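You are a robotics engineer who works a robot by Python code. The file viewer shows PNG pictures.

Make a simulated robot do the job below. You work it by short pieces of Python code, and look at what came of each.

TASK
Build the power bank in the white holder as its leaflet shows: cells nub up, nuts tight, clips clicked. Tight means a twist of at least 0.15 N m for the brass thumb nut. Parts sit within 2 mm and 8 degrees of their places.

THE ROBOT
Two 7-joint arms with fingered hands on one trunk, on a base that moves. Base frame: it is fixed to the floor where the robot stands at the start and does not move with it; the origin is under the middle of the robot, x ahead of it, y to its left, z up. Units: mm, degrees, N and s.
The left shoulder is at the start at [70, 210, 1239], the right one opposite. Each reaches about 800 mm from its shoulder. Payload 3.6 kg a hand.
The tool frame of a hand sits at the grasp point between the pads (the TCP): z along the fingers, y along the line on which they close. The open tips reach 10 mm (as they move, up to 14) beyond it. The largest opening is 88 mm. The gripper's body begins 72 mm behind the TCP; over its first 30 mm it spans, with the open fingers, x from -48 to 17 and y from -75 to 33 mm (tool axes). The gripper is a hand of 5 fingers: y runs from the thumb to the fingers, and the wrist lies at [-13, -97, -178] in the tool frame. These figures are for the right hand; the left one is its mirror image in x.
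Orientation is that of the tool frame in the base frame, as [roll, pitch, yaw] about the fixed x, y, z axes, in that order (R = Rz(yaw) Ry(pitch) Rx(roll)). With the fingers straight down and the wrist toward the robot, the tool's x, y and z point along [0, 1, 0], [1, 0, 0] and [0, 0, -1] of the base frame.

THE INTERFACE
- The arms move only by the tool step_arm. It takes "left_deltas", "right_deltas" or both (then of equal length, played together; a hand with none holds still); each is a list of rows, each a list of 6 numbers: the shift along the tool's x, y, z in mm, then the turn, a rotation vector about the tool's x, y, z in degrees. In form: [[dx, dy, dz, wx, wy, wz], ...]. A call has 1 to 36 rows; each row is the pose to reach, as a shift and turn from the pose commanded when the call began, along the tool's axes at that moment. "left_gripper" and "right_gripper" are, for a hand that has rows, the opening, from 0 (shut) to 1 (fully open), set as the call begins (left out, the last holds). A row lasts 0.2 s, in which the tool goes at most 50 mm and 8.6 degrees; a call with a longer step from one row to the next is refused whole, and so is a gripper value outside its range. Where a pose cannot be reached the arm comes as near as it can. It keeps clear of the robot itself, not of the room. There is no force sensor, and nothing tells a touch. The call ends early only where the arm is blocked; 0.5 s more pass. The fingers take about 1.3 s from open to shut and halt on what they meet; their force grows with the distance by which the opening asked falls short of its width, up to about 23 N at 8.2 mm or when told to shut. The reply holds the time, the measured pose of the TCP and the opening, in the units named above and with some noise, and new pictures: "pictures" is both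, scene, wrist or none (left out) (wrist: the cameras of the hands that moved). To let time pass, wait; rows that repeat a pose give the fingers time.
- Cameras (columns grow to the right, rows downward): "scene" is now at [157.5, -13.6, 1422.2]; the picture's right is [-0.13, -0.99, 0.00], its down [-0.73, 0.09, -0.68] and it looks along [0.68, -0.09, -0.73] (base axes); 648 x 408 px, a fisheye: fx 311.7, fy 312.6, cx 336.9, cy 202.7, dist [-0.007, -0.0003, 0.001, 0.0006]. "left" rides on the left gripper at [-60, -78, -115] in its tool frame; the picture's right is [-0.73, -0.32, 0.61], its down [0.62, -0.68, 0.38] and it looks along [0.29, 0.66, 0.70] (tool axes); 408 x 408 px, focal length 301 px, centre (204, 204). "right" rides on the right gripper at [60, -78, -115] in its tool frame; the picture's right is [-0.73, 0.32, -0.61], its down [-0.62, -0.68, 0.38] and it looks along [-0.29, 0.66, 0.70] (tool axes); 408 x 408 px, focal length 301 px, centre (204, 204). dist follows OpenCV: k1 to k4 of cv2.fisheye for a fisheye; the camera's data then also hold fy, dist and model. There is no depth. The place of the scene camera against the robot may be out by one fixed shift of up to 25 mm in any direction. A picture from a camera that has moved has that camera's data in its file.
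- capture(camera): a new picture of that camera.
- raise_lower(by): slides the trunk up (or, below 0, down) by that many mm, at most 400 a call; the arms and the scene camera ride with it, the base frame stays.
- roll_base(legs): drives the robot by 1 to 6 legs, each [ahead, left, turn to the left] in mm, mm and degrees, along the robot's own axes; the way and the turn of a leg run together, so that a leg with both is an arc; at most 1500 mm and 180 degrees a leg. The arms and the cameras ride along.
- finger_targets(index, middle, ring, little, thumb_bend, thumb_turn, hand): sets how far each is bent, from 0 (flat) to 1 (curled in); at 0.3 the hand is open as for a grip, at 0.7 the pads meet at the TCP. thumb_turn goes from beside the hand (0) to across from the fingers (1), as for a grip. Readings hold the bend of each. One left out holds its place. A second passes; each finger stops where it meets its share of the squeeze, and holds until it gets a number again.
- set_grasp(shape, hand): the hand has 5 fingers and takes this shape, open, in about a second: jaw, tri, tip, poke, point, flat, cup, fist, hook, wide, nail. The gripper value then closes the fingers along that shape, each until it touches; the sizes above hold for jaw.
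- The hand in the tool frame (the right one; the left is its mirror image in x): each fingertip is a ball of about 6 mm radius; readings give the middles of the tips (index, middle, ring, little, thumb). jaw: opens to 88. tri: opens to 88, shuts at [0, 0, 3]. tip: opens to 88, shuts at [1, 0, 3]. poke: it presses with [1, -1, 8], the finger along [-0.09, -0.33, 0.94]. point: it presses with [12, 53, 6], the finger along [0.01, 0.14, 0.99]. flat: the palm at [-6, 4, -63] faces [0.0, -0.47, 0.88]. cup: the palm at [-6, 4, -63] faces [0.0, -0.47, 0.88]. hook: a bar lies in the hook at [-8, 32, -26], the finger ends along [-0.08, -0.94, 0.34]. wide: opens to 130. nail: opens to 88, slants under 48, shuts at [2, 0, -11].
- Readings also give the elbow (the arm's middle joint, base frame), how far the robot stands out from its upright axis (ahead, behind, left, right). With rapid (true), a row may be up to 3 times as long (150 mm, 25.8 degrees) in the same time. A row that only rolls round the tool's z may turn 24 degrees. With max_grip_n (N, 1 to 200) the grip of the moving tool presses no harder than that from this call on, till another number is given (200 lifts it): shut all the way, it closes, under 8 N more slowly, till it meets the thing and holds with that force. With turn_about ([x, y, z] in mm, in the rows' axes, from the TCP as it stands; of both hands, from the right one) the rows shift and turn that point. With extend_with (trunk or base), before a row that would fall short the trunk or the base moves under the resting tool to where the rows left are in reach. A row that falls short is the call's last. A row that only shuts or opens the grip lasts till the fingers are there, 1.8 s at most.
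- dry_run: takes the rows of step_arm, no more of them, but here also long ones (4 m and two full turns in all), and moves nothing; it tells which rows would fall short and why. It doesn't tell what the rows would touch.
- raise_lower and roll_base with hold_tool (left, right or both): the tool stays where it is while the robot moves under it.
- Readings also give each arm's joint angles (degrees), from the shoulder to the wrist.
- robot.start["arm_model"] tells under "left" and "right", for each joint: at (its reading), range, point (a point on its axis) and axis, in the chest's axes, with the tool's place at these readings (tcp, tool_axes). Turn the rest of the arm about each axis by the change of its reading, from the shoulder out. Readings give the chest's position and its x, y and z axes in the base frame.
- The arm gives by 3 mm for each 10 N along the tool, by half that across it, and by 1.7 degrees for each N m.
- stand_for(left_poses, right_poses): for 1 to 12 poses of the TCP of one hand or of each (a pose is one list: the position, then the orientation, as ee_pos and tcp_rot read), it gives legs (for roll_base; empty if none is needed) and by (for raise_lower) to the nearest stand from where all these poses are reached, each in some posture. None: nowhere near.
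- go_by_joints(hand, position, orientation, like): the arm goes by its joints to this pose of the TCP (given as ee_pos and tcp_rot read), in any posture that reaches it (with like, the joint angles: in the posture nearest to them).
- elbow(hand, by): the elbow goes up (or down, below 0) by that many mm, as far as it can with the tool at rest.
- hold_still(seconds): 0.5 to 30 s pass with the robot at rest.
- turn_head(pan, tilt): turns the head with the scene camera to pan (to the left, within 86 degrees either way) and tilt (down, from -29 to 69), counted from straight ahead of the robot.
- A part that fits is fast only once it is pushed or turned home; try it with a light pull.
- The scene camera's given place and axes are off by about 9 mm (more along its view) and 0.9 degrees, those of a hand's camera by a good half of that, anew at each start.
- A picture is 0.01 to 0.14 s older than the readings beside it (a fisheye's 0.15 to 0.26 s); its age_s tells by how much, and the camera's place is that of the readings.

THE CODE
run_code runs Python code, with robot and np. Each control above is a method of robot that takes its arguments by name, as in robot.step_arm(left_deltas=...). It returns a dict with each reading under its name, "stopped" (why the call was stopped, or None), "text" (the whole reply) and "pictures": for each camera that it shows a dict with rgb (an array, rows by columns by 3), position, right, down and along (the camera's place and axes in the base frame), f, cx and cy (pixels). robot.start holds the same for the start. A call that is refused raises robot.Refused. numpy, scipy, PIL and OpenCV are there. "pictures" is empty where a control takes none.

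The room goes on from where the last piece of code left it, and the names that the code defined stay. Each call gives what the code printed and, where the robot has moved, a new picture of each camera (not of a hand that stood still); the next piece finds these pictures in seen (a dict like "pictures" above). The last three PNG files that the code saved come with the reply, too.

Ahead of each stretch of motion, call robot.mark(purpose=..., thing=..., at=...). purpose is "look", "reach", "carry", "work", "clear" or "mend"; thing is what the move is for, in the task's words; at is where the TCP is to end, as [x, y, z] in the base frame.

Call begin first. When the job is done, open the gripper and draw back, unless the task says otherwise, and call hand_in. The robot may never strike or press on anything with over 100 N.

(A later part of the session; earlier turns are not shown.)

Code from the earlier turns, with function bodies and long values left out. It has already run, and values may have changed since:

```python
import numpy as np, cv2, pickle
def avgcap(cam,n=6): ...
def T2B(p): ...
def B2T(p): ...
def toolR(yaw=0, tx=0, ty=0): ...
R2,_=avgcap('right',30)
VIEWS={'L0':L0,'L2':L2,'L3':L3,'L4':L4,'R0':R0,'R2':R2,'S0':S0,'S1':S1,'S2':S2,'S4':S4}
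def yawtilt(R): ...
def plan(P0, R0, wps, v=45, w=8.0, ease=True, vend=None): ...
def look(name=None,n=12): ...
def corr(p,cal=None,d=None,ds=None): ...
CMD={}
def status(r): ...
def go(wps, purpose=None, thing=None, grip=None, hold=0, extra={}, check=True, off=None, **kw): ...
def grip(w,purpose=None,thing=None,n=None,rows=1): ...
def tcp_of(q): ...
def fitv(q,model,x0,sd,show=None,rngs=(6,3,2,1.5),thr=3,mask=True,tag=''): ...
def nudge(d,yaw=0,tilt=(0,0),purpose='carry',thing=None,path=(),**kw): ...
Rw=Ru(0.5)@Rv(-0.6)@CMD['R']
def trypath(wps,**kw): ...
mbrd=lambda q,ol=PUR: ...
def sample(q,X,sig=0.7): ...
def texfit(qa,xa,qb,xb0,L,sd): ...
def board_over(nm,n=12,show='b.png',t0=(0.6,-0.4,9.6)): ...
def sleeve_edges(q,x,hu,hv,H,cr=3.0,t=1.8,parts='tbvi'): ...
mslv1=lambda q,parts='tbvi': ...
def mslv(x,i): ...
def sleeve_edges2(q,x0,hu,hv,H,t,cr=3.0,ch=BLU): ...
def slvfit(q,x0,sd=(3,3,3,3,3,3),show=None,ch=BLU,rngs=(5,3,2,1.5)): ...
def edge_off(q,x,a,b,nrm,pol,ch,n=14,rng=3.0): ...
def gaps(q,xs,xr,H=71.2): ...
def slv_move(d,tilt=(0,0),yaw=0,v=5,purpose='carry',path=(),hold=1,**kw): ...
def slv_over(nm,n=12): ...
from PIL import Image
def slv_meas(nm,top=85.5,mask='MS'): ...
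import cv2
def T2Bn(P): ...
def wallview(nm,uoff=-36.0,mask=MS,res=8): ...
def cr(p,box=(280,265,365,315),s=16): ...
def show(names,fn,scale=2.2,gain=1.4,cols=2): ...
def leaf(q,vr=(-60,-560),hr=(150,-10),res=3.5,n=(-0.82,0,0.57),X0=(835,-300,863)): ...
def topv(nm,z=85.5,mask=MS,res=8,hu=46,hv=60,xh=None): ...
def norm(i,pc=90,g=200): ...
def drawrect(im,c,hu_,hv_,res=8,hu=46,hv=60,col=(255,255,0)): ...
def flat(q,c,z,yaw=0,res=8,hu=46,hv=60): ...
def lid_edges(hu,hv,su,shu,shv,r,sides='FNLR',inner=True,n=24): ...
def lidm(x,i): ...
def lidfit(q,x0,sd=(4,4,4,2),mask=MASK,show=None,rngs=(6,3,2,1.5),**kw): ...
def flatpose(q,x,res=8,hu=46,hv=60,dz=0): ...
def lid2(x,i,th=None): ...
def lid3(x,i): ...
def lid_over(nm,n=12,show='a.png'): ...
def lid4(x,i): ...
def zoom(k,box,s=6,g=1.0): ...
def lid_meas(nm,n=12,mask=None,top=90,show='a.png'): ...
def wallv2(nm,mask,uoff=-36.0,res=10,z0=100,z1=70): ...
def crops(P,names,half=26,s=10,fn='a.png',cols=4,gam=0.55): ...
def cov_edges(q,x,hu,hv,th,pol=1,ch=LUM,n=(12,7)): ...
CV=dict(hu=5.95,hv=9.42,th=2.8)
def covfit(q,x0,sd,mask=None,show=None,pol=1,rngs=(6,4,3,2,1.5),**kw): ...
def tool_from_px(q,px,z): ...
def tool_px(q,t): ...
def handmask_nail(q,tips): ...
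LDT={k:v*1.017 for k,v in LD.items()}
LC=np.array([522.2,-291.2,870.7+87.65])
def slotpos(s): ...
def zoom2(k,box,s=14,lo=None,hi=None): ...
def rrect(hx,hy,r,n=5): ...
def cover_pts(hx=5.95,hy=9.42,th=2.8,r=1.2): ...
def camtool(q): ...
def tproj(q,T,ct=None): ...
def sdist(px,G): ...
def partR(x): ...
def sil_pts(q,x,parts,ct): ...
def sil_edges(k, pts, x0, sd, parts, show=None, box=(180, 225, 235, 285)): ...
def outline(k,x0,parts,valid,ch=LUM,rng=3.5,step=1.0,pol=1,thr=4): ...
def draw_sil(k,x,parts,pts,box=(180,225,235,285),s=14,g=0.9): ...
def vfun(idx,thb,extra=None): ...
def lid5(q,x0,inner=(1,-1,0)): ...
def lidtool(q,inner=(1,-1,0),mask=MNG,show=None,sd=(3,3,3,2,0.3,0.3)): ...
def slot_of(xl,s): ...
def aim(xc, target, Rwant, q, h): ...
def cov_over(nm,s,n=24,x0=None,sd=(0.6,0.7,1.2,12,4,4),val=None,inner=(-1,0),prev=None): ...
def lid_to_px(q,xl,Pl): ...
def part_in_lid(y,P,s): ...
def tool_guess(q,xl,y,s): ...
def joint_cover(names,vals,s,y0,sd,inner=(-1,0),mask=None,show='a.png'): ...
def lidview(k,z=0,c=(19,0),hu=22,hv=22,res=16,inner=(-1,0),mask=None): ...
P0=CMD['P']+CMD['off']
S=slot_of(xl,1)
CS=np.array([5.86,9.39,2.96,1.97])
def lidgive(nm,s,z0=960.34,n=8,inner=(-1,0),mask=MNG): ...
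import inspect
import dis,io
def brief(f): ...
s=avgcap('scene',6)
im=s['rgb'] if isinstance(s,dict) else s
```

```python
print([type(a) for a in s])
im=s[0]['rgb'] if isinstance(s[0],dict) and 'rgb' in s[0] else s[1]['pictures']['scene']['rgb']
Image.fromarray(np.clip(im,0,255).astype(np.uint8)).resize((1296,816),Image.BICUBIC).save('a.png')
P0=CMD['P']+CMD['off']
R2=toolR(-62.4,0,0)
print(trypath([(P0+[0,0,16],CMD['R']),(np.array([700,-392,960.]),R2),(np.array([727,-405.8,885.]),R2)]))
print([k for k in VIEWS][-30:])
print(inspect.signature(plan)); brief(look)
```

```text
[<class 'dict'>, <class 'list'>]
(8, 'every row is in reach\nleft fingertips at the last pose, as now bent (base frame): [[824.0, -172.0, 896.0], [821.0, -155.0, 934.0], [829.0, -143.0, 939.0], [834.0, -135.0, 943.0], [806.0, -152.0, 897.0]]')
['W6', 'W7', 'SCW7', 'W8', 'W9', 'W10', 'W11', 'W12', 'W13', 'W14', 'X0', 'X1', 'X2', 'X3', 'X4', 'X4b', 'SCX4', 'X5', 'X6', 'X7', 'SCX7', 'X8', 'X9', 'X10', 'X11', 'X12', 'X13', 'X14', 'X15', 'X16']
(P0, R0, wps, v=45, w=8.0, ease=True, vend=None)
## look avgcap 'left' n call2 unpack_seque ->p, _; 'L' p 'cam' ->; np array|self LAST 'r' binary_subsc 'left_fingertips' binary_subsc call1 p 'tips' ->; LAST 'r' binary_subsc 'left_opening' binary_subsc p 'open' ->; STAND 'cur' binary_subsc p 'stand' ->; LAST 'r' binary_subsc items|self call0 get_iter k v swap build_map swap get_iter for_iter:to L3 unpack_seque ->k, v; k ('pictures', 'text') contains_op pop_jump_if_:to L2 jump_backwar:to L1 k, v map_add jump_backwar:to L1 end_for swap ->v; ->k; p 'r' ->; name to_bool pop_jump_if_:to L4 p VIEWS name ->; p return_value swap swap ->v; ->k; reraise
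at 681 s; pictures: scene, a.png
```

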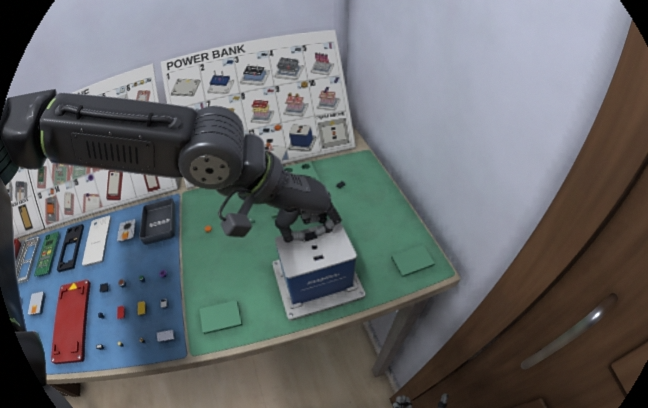

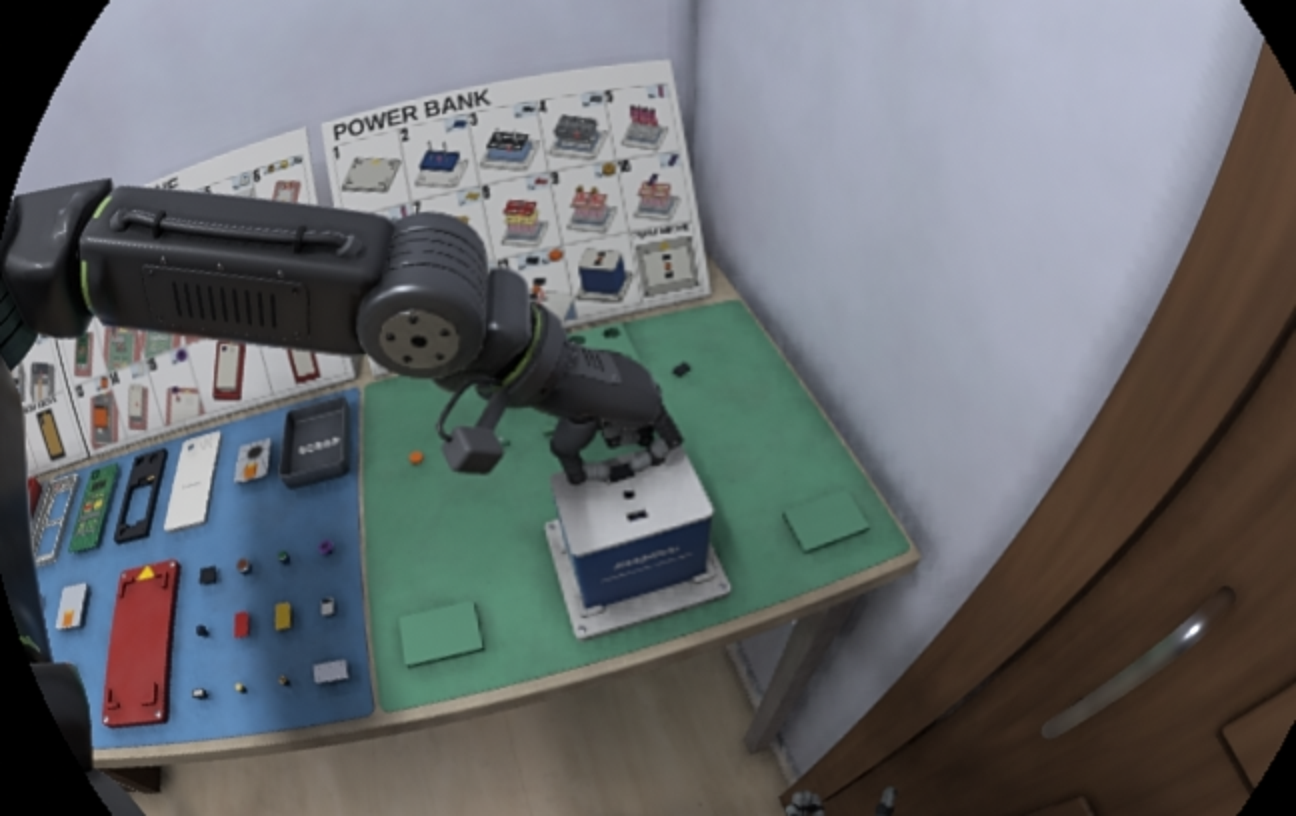

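```python
r=nudge((0,0,-1.4),purpose='clear',thing='first port cover',grip=28,hold=1)
P0=CMD['P']+CMD['off']
R2=toolR(-62.4,0,0)
tgt=np.array([727,-405.8,882.])
# part wanted at tool (-1.6,-0.5)
tgt[:2]-=B2T(R2@np.array([-1.6,-0.5,0]))[:2]
print(tgt)
wps=[(P0+[0,0,13],CMD['R'],14),(np.array([600,-330,972.]),toolR(-80,0,0),45),(np.array([705,-394,935.]),toolR(-64,0,0),45),(tgt+[0,0,14],R2,30),(tgt,R2,14)]
r=go(wps,'reach','second port cover')
p=look('Y0',12); q=corr(p); Pn,Rn=tcp_of(q); print(Pn,yawtilt(Rn),p['tips'][[0,4]])
Image.fromarray(zoom('Y0',(130,180,290,340),6,0.8)).save('a.png')
```

```text
t=681.8 TCP [542.2, -291.8, 955.0] yaw/tilt [-89.07, 0.02, -0.26]  err [-0.0, 0.7, -3.1] rot [-0.26, -0.03, -0.27] open 29.6 q [119, 41, -123, 123, 94, -31, 13] 
[ 728.64957374 -405.50182813  882.        ]
t=684.3 TCP [730.3, -407.0, 881.6] yaw/tilt [-62.44, 0.03, -0.15]  err [1.2, -0.7, -2.4] rot [-0.12, -0.09, -0.04] open 29.0 q [99, 15, -121, 68, 101, -31, 13] 
[ 730.34359073 -406.95640392  881.63450368] [-62.44006021   0.02591118  -0.15201992] [[ -1.2  20.3 -10.7]
 [ -1.4 -21.2 -12.3]]
at 684 s; pictures: scene, left, a.png
```

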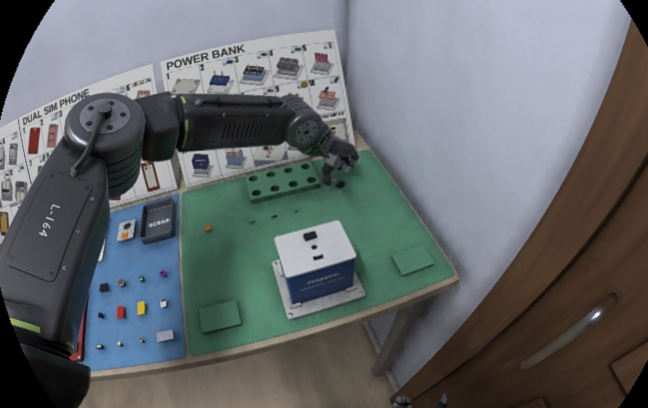

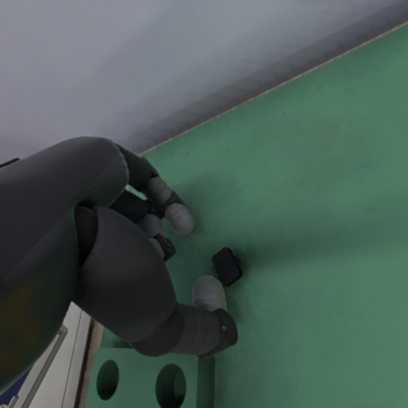

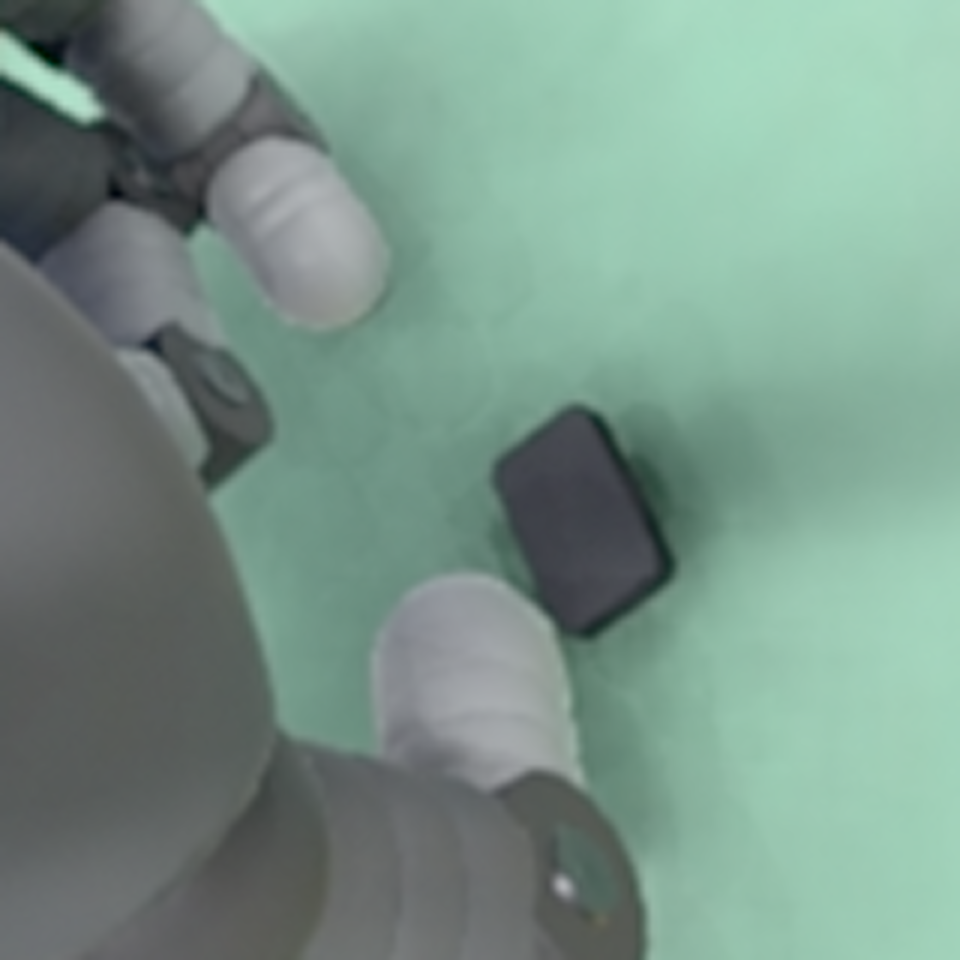

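```python
p=look('Y0',24); q=corr(p); Pn,Rn=tcp_of(q); print(Pn,yawtilt(Rn))
mk=handmask_nail(q,p['tips'])
x=covfit(q,[727,-405.8,867.7,27.6,0,0],[3,3,3,5,0.3,0.3],mask=mk,show='a.png')
print('in tool',(Rn.T@T2B(x[:3]-Pn)).round(2))
x_=covfit(q,[727,-405.8,867.7,27.6,0,0],[3,3,0.05,5,0.3,0.3],mask=mk)
print('in tool (z fixed)',(Rn.T@T2B(x_[:3]-Pn)).round(2))
# earlier views of cover 1 pick for comparison
for k in ['W13','W14','X0','X1','X2']:
    qq=corr(VIEWS[k]); print(k,tcp_of(qq)[0].round(1),yawtilt(tcp_of(qq)[1]).round(1),VIEWS[k]['tips'][[0,4]].tolist(),VIEWS[k]['open'])
```

```text
[ 730.34359073 -406.95640392  881.63450368] [-62.44006021   0.02591118  -0.15201992]
cover pose [727.76, -406.97, 868.19, 27.52, -0.04, -0.01] n 34/34 mad 0.09 sd [0.36, 0.18, 0.56] | rel TCP [-2.59, -0.01, -13.44] hand yaw [-62.44, 0.03, -0.15]
in tool [-2.3  -1.22 13.44]
cover pose [728.07, -407.13, 867.7, 27.65, -0.12, -0.03] n 34/34 mad 0.09 sd [0.06, 0.05, 0.05] | rel TCP [-2.27, -0.17, -13.93] hand yaw [-62.44, 0.03, -0.15]
in tool (z fixed) [-2.1  -0.94 13.93]
W13 [ 521.8 -294.1  971.6] [ 0.9 -1.2 -0.2] [[-5.0, 22.5, 2.5], [-0.4, -11.5, 0.6]] 28.4
W14 [ 526.5 -287.1  992.6] [ 0.9 -1.2 -0.1] [[0.3, 48.6, 1.9], [0.2, -49.3, 0.7]] 81.3
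X0 [ 708.1 -224.3  878.1] [-129.4    0.2   -0.1] [[-2.0, 20.2, -10.7], [-1.6, -20.7, -11.0]] 27.9
X1 [ 704.9 -222.2  859.1] [-129.     0.2   -0.2] [[-2.0, 20.2, -10.7], [-1.6, -20.7, -11.0]] 27.9
X2 [ 704.6 -222.6  859.3] [-129.     0.2   -0.1] [[-1.6, 12.5, -10.4], [-1.7, -14.9, -11.8]] 14.8
at 684 s; pictures: a.png
```

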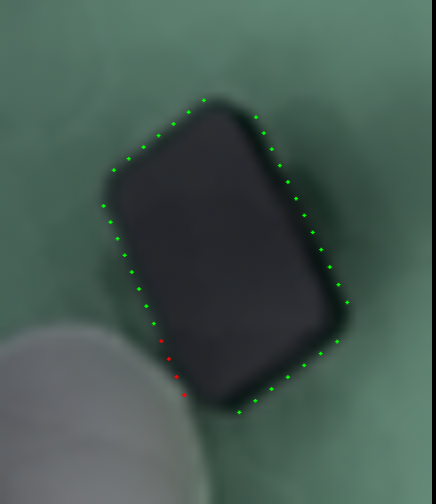

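```python
a=zoom('X0',(150,190,250,320),7,0.8); b=zoom('Y0',(150,190,250,320),7,0.8)
for im,k in ((a,'X0'),(b,'Y0')):
    qq=corr(VIEWS[k])
    for t in VIEWS[k]['tips'][[0,4]]:
        px=np.array(tool_px(qq,t)).ravel()
        cv2.circle(im,(int((px[0]-150+.5)*7),int((px[1]-190+.5)*7)),3,(255,0,0),-1)
    for y in range(0,im.shape[0],70): cv2.line(im,(0,y),(im.shape[1],y),(255,255,0),1)
    for x_ in range(0,im.shape[1],70): cv2.line(im,(x_,0),(x_,im.shape[0]),(255,255,0),1)
Image.fromarray(np.hstack([a,b])).save('a.png')
a=zoom('X1',(160,200,250,310),7,0.8); b=zoom('X2',(160,200,250,310),7,0.8)
Image.fromarray(np.hstack([a,b])).save('b.png')
a=zoom('X3',(160,200,250,310),7,0.8); b=zoom('X4',(160,200,250,310),7,0.8)
Image.fromarray(np.hstack([a,b])).save('c.png')
print(VIEWS['X0']['r']['left_bend'],VIEWS['Y0']['r']['left_bend'])
```

```text
[0.69, 0.93, 0.95, 0.96, 0.5, 1.0] [0.68, 0.93, 0.95, 0.96, 0.5, 1.0]
at 684 s; pictures: a.png, b.png, c.png
```

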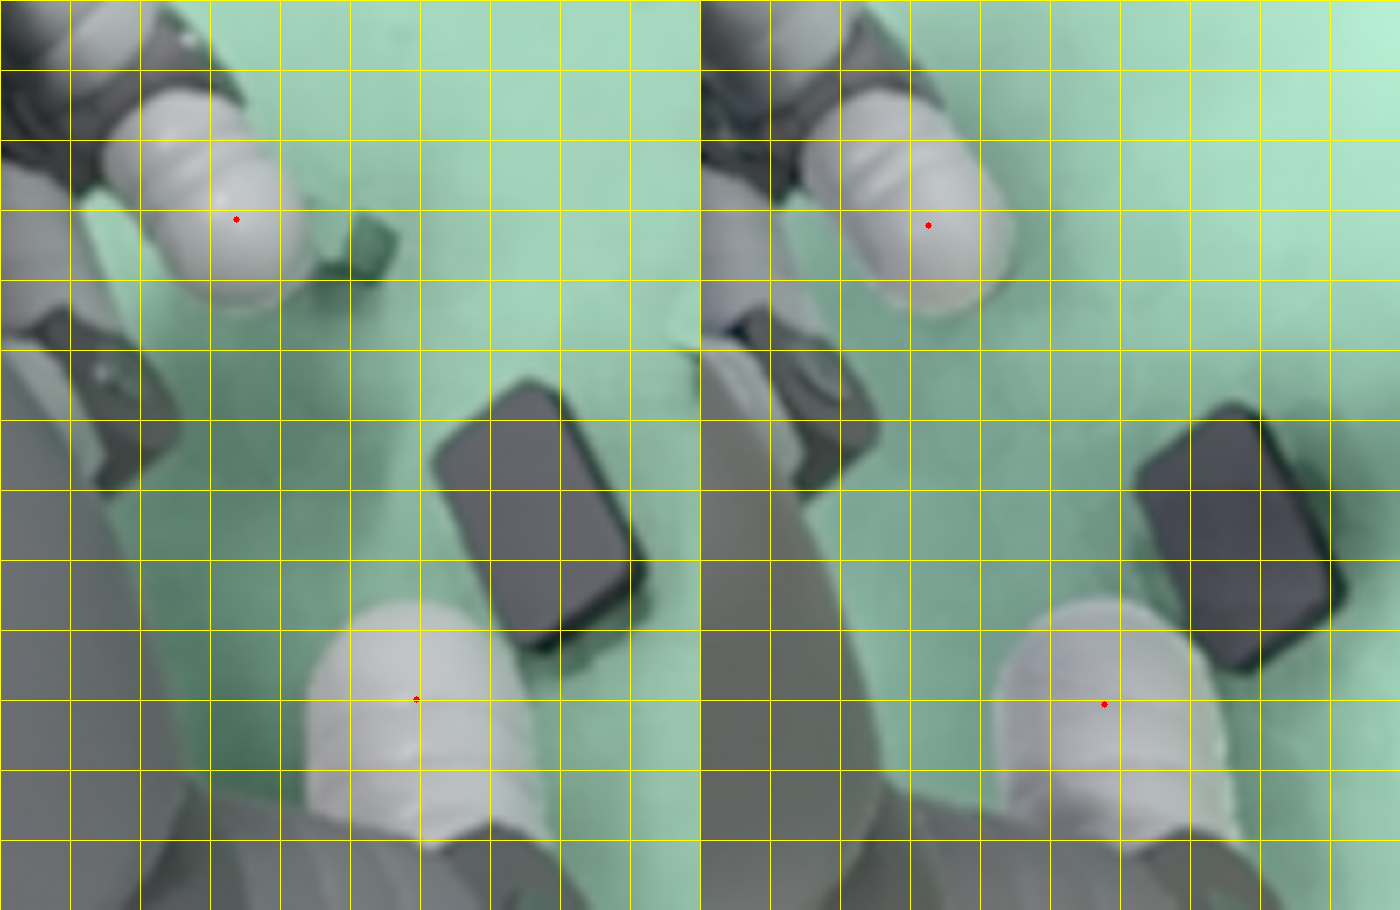

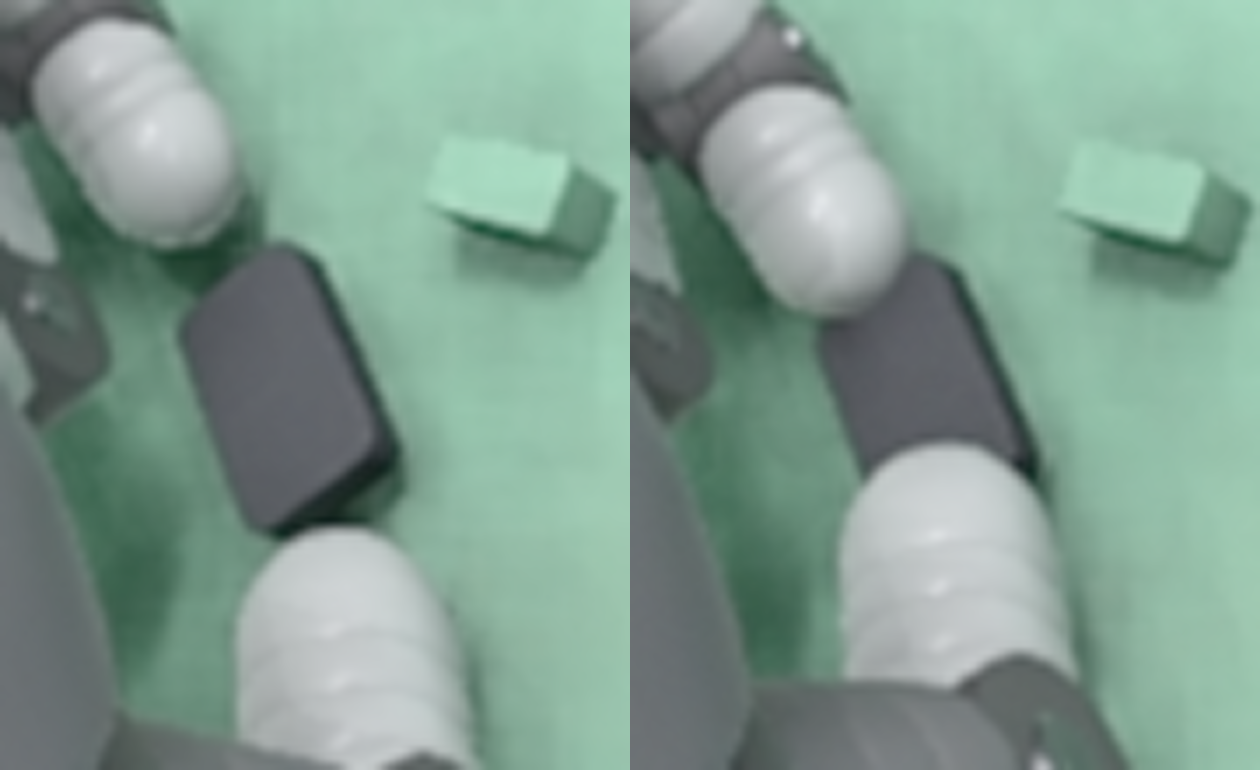

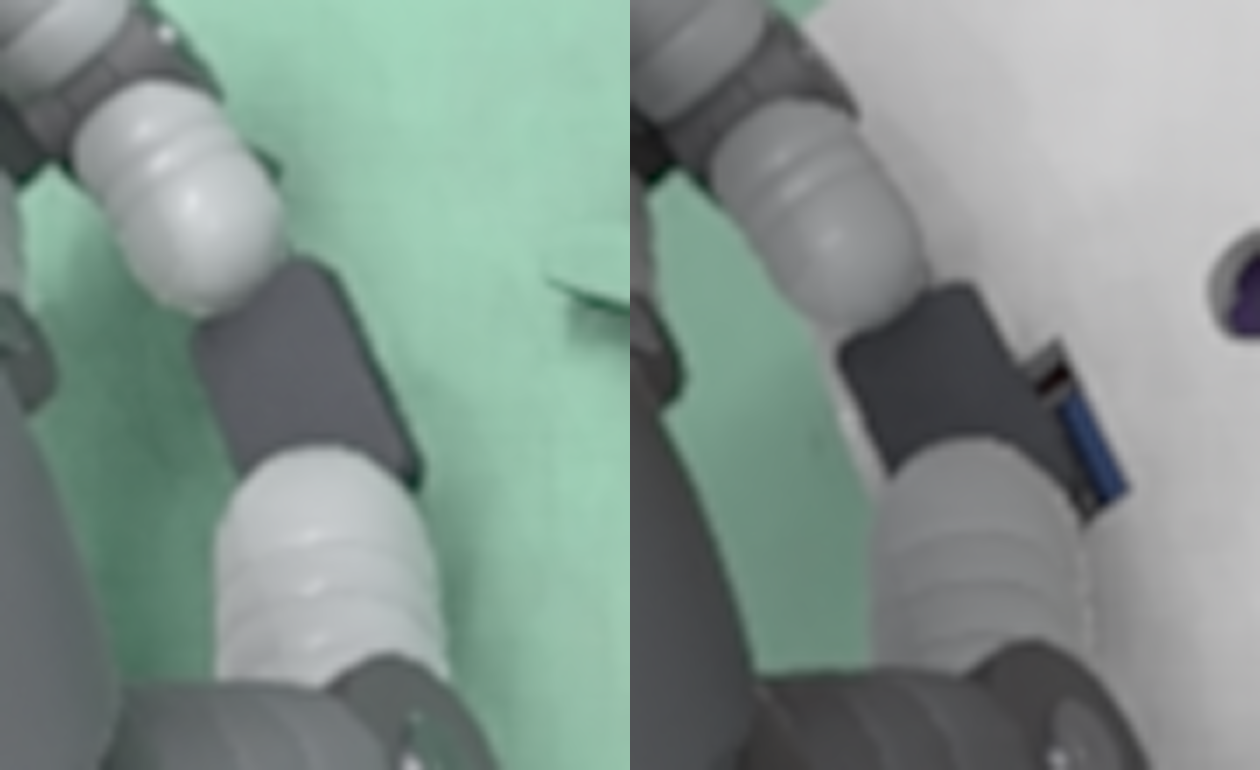

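```python
d=B2T(Rn@np.array([-0.6,-0.4,0])); d[2]=0
r=nudge(d+[0,0,-22.8],purpose='reach',thing='second port cover',path=[d+[0,0,-10]],v=10)
p=look('Y1',16); q=corr(p); Pn,Rn=tcp_of(q); print(Pn,yawtilt(Rn),p['tips'][[0,4]].tolist())
mk=handmask_nail(q,p['tips'])
x=covfit(q,np.r_[Pn+B2T(Rn@np.array([-1.6,-0.7,-9.1])),27.6,0,0],[3,3,3,5,0.3,0.3],mask=mk,show='a.png')
print('in tool',(Rn.T@T2B(x[:3]-Pn)).round(2))
Image.fromarray(np.hstack([zoom('X1',(160,200,250,310),7,0.8),zoom('Y1',(160,200,250,310),7,0.8)])).save('b.png')
```

```text
t=685.7 TCP [729.8, -407.5, 859.9] yaw/tilt [-62.52, 0.08, -0.08]  err [1.4, -1.2, -1.3] rot [-0.03, -0.11, -0.12] open 29.0 q [97, 14, -122, 67, 101, -29, 14] 
[ 729.81315257 -407.46735362  859.88955093] [-62.52192929   0.08319279  -0.07508085] [[-1.2, 20.3, -10.7], [-1.4, -21.2, -12.3]]
cover pose [727.47, -406.38, 869.43, 27.44, -0.0, -0.03] n 31/31 mad 0.07 sd [0.49, 0.28, 0.58] | rel TCP [-2.34, 1.08, 9.54] hand yaw [-62.52, 0.08, -0.08]
in tool [-1.57 -2.03 -9.55]
at 686 s; pictures: scene, left, a.png, b.png
```

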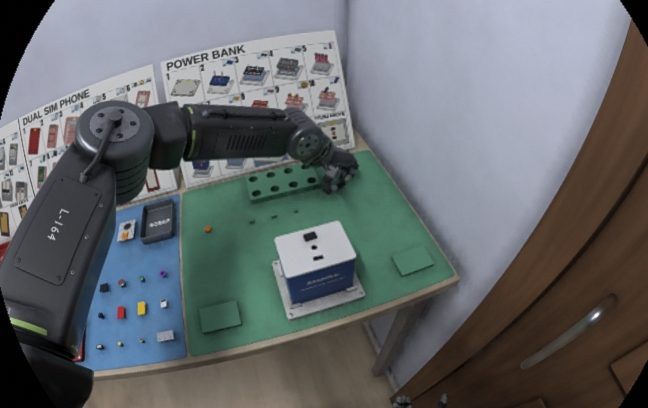

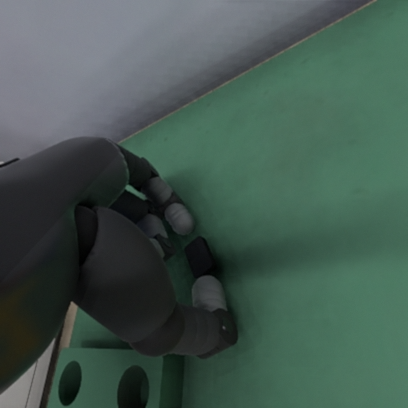

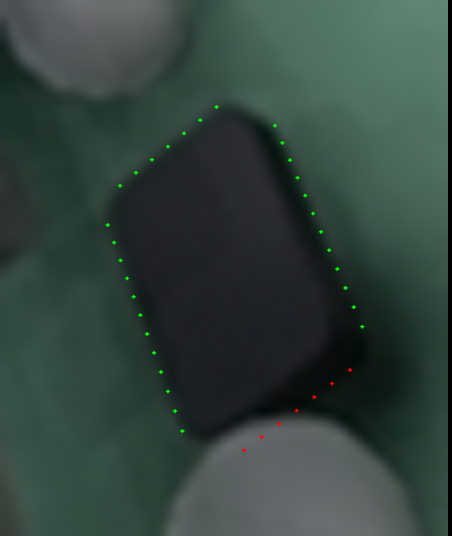

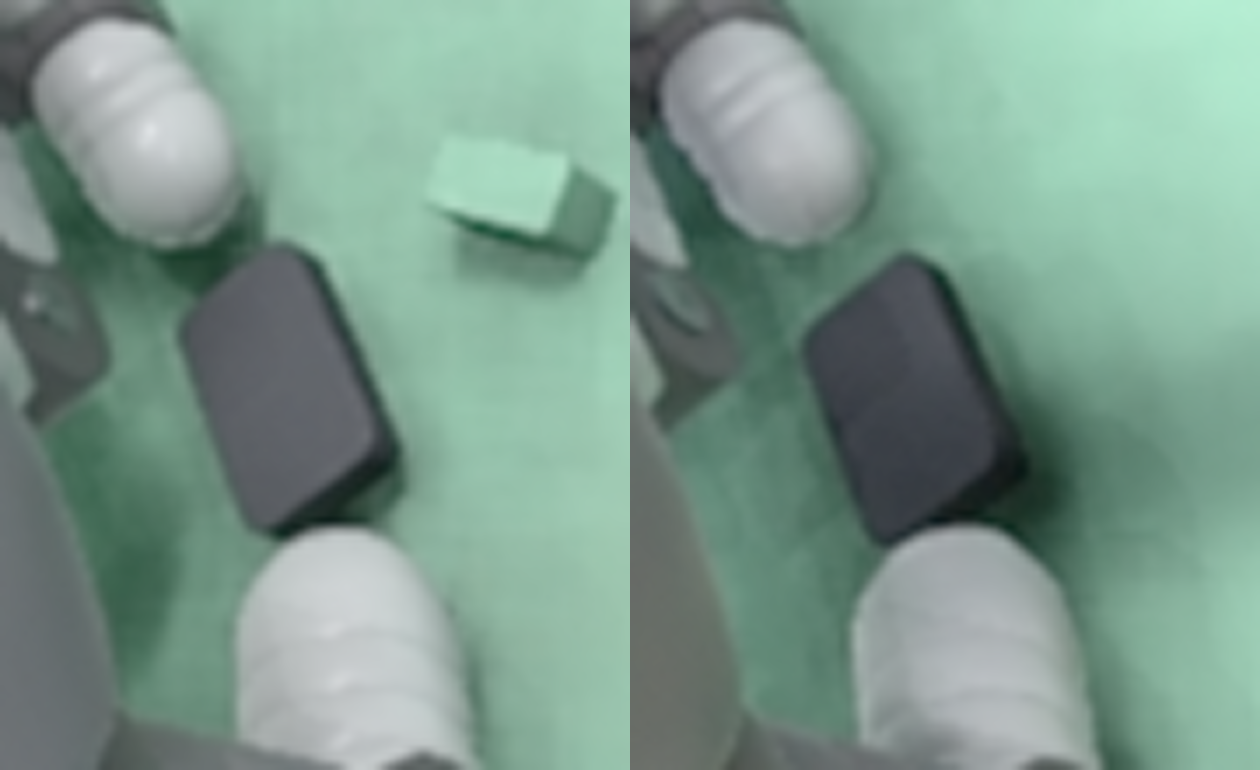

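```python
for k,yw in (('X0',-39.),('X1',-39.),('Y0',27.5),('Y1',27.5)):
    pp=VIEWS[k]; qq=corr(pp); Pk,Rk=tcp_of(qq); mk=handmask_nail(qq,pp['tips'])
    g={'X0':None,'X1':(-1.6,-0.7,-8),'Y0':(-2.3,-1.2,13.4),'Y1':(-1.6,-2,-9.5)}[k]
    if g is None: g=(-1.6,-0.7,11.5)
    try:
        xx=covfit(qq,np.r_[Pk+B2T(Rk@np.array(g)),yw,0,0],[3,3,3,5,0.3,0.3],mask=mk,rngs=(10,6,4,3,2,1.5))
        print(k,'in tool',(Rk.T@T2B(xx[:3]-Pk)).round(2))
    except Exception as e: print(k,e)
```

```text
cover pose [705.73, -221.29, 866.57, -39.08, -0.11, 0.04] n 35/35 mad 0.09 sd [0.06, 0.4, 0.54] | rel TCP [-2.41, 2.97, -11.56] hand yaw [-129.45, 0.24, -0.13]
X0 in tool [-3.8  -0.78 11.54]
cover pose [704.19, -220.1, 867.8, -39.13, -0.06, -0.01] n 29/29 mad 0.04 sd [0.06, 0.43, 0.5] | rel TCP [-0.76, 2.08, 8.75] hand yaw [-128.97, 0.22, -0.16]
X1 in tool [-1.87 -1.12 -8.76]
cover pose [727.79, -407.0, 868.13, 27.59, -0.04, -0.01] n 34/34 mad 0.08 sd [0.36, 0.18, 0.55] | rel TCP [-2.55, -0.04, -13.5] hand yaw [-62.44, 0.03, -0.15]
Y0 in tool [-2.29 -1.18 13.5 ]
cover pose [727.42, -406.35, 869.49, 27.42, -0.0, -0.02] n 31/31 mad 0.05 sd [0.49, 0.28, 0.58] | rel TCP [-2.4, 1.12, 9.6] hand yaw [-62.52, 0.08, -0.08]
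Y1 in tool [-1.6  -2.08 -9.61]
at 686 s; pictures: none, as the robot has not moved
```

```python
r=nudge((0,0,-0.4),purpose='reach',thing='second port cover',grip=0,hold=4,extra={'max_grip_n':5})
p=look('Y2',16); q=corr(p); Pn,Rn=tcp_of(q); print(Pn,yawtilt(Rn),p['tips'][[0,4]].tolist(),p['open'])
Image.fromarray(np.hstack([zoom('X2',(160,200,250,310),7,0.8),zoom('Y2',(160,200,250,310),7,0.8)])).save('b.png')
```

```text
t=687.7 TCP [729.7, -407.3, 859.7] yaw/tilt [-62.51, 0.08, -0.09]  err [1.2, -1.1, -1.1] rot [-0.04, -0.11, -0.11] open 14.8 q [97, 14, -122, 67, 101, -29, 14] 
[ 729.66299854 -407.31546756  859.69850288] [-62.50859222   0.07701521  -0.08639782] [[-2.7, 12.3, -10.2], [-1.8, -15.0, -12.1]] 14.8
at 688 s; pictures: scene, left, b.png
```

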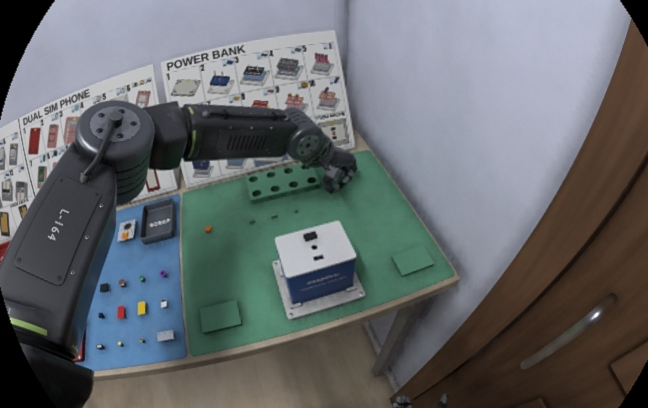

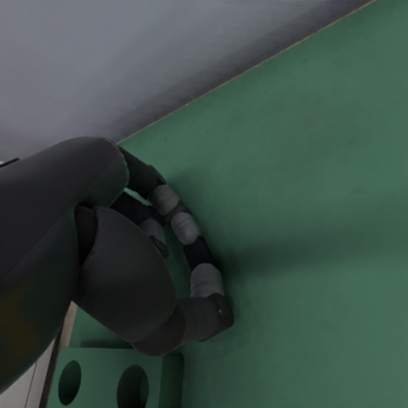

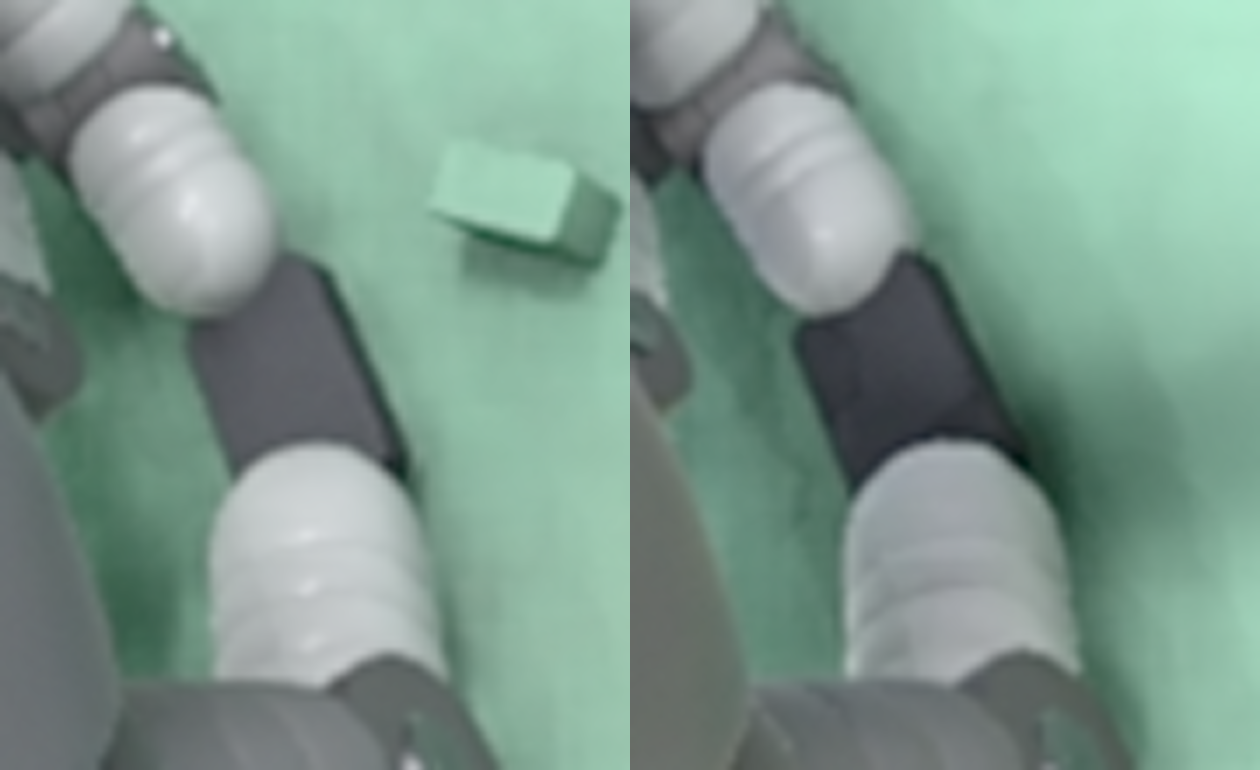

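```python
r=nudge((0,0,32),purpose='carry',thing='second port cover',v=8)
p=look('Y3',16); q=corr(p); Pn,Rn=tcp_of(q); print(Pn,yawtilt(Rn),p['tips'][[0,4]].tolist(),p['open'])
Image.fromarray(np.hstack([zoom('Y2',(160,200,250,310),7,0.8),zoom('Y3',(160,200,250,310),7,0.8)])).save('b.png')
```

```text
t=689.3 TCP [729.3, -408.7, 891.0] yaw/tilt [-62.48, -0.02, -0.14]  err [0.8, -2.5, -1.8] rot [-0.14, -0.05, -0.08] open 13.6 q [100, 15, -120, 69, 102, -32, 14] 
[ 729.25294084 -408.73076302  890.97166001] [-62.48227732  -0.02068043  -0.14173893] [[-2.4, 11.1, -11.1], [-1.7, -14.8, -10.3]] 13.6
at 689 s; pictures: scene, left, b.png
```

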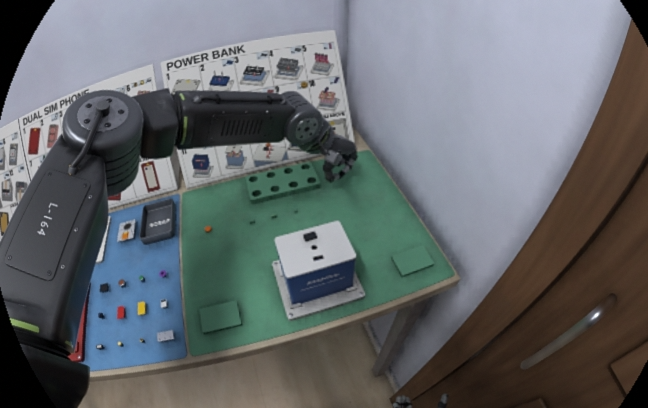

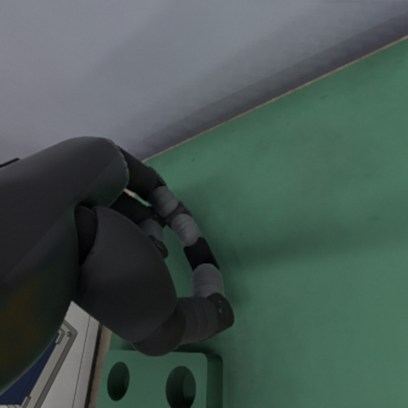

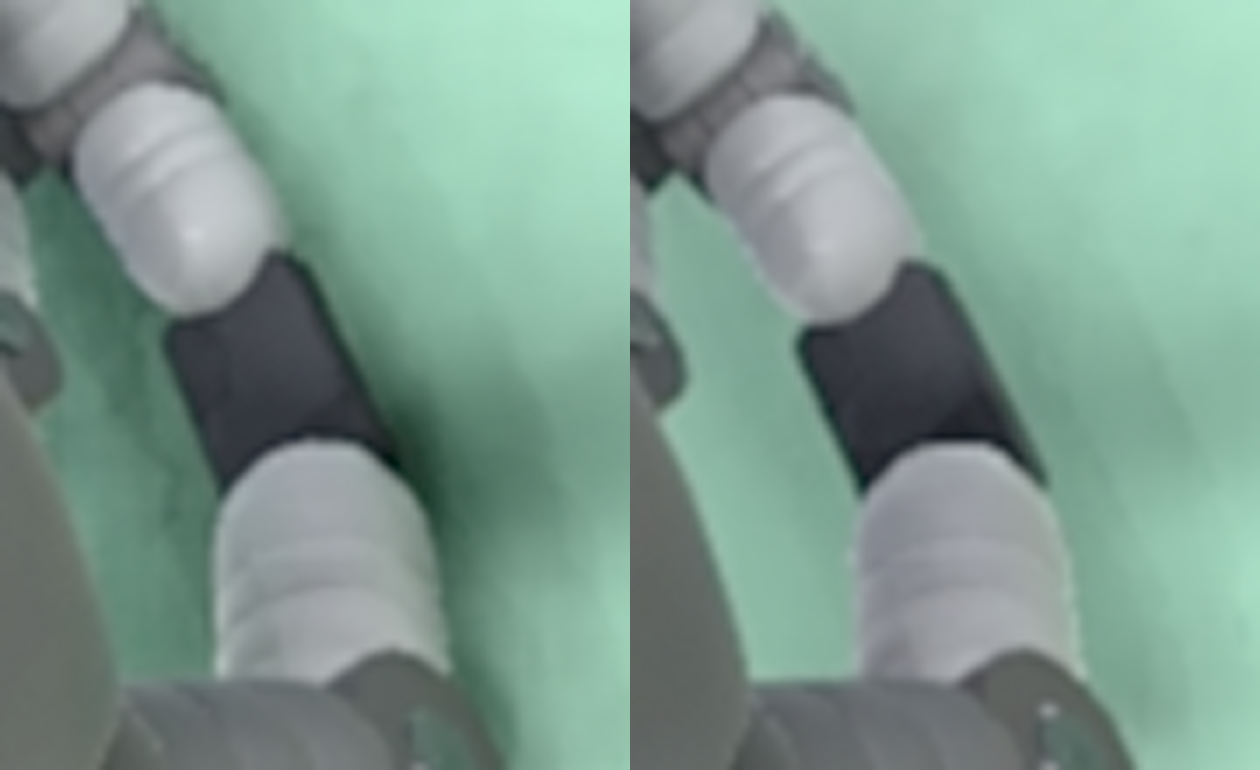

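```python
S=np.array(slotpos(-1)); print(S)
Rw=toolR(-89.1,0,0)
tgt=np.r_[S[:2],967.]-np.r_[B2T(Rw@np.array([-1.8,-1.3,0]))[:2],0]
P0=CMD['P']+CMD['off']
wps=[(P0+[-18,9,42],toolR(-65,0,0),30),(np.array([600,-340,978.]),toolR(-79,0,0),40),(tgt+[10,-6,9],Rw,35),(tgt,Rw,12)]
print(tgt,trypath(wps))
r=go(wps,'carry','second port cover')
p=look('Y4',24); q=corr(p); Pn,Rn=tcp_of(q); print(Pn,yawtilt(Rn),p['tips'][[0,4]].tolist(),p['open'])
Image.fromarray(np.hstack([zoom('Y3',(160,200,260,310),7,0.8),zoom('Y4',(160,200,260,310),7,0.8)])).save('b.png')
```

```text
Traceback (most recent call last):
  File "code312", line 1, in <module>
    S=np.array(slotpos(-1)); print(S)
               ~~~~~~~^^^^
  File "code281", line 5, in slotpos
    def slotpos(s): return LC+s*19.04*np.array([np.cos(a),np.sin(a),0])
                                      ~~~~~~~~^^^^^^^^^^^^^^^^^^^^^^^^^
ValueError: setting an array element with a sequence. The requested array has an inhomogeneous shape after 1 dimensions. The detected shape was (3,) + inhomogeneous part.
at 689 s; pictures: none, as the robot has not moved
```

```python
def slotpos(s):
    an=np.radians(0.9); return np.array(LC)+s*19.04*np.array([np.cos(an),np.sin(an),0])
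import types,builtins
def globs(co):
    o={i.argval for i in dis.get_instructions(co) if i.opname=='LOAD_GLOBAL'}
    for c in co.co_consts:
        if isinstance(c,types.CodeType): o|=globs(c)
    return o
for fn in ['go','nudge','grip','look','corr','tcp_of','yawtilt','covfit','lidtool','lid5','aim','cov_over','joint_cover','lidgive','lidview','circ','place','fitv','efit','measure','slot_of','vfun','val','val2','v10','partR','cover_pts','sil_pts','sil_edges','draw_sil','outline','camtool','tproj','sdist','rrect','tool_guess','part_in_lid','lid_to_px','zoom','plan','torows','status','camloc','box_edges','rect','poseR','T2Bn','handmask_nail','tool_px']:
    gs=[g_ for g_ in globs(globals()[fn].__code__) if not hasattr(builtins,g_) and not callable(globals().get(g_)) and not isinstance(globals().get(g_),types.ModuleType)]
    if gs: print(fn,gs)
print(slotpos(-1),slotpos(1))
```

```text
go ['robot', 'CMD']
nudge ['CMD']
grip ['robot', 'CMD']
look ['LAST', 'STAND', 'VIEWS']
corr ['CEN', 'CAL']
tcp_of ['MNT', 'MPOS', 'CAL']
yawtilt ['Rt', 'RD']
covfit ['CV']
lidtool ['LC']
lid5 ['LDT', 'WH']
cov_over ['LDT', 'CPs', 'VIEWS']
joint_cover ['MNO', 'VIEWS']
lidgive ['CMD']
lidview ['LDT', 'MNO', 'VIEWS']
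fitv ['MASK']
slot_of ['LDT']
sil_edges ['VIEWS']
draw_sil ['VIEWS']
outline ['VIEWS']
tool_guess ['LDT', 'FL', 'Rt']
part_in_lid ['LDT', 'FL']
zoom ['VIEWS']
status ['CMD', 'Rt', 'LAST']
[ 503.16234892 -291.49906732  958.35      ] [ 541.23765108 -290.90093268  958.35      ]
at 689 s; pictures: none, as the robot has not moved
```

```python
S=np.array(slotpos(-1))
Rw=toolR(-89.1,0,0)
tgt=np.r_[S[:2],967.]-np.r_[B2T(Rw@np.array([-1.8,-1.3,0]))[:2],0]
P0=CMD['P']+CMD['off']
wps=[(P0+[-18,9,42],toolR(-65,0,0),30),(np.array([600,-340,978.]),toolR(-79,0,0),40),(tgt+[10,-6,9],Rw,35),(tgt,Rw,12)]
print(tgt,trypath(wps))
r=go(wps,'carry','second port cover')
p=look('Y4',24); q=corr(p); Pn,Rn=tcp_of(q); print(Pn,yawtilt(Rn),p['tips'][[0,4]].tolist(),p['open'])
Image.fromarray(np.hstack([zoom('Y3',(160,200,260,310),7,0.8),zoom('Y4',(160,200,260,310),7,0.8)])).save('b.png')
```

```text
[ 504.98254637 -292.77063377  967.        ] (10, 'every row is in reach\nleft fingertips at the last pose, as now bent (base frame): [[573.0, -133.0, 978.0], [578.0, -117.0, 1015.0], [590.0, -110.0, 1021.0], [599.0, -107.0, 1025.0], [565.0, -108.0, 978.0]]')
t=692.0 TCP [505.8, -293.1, 966.9] yaw/tilt [-89.3, 0.03, -0.07]  err [0.3, 0.5, -2.1] rot [-0.07, -0.03, -0.2] open 13.6 q [122, 39, -122, 129, 88, -32, 24] 
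[ 505.8229603  -293.11380304  966.92773408] [-89.29527395   0.02711658  -0.07289182] [[-2.4, 11.1, -11.1], [-2.3, -15.1, -12.0]] 13.6
at 692 s; pictures: scene, left, b.png
```

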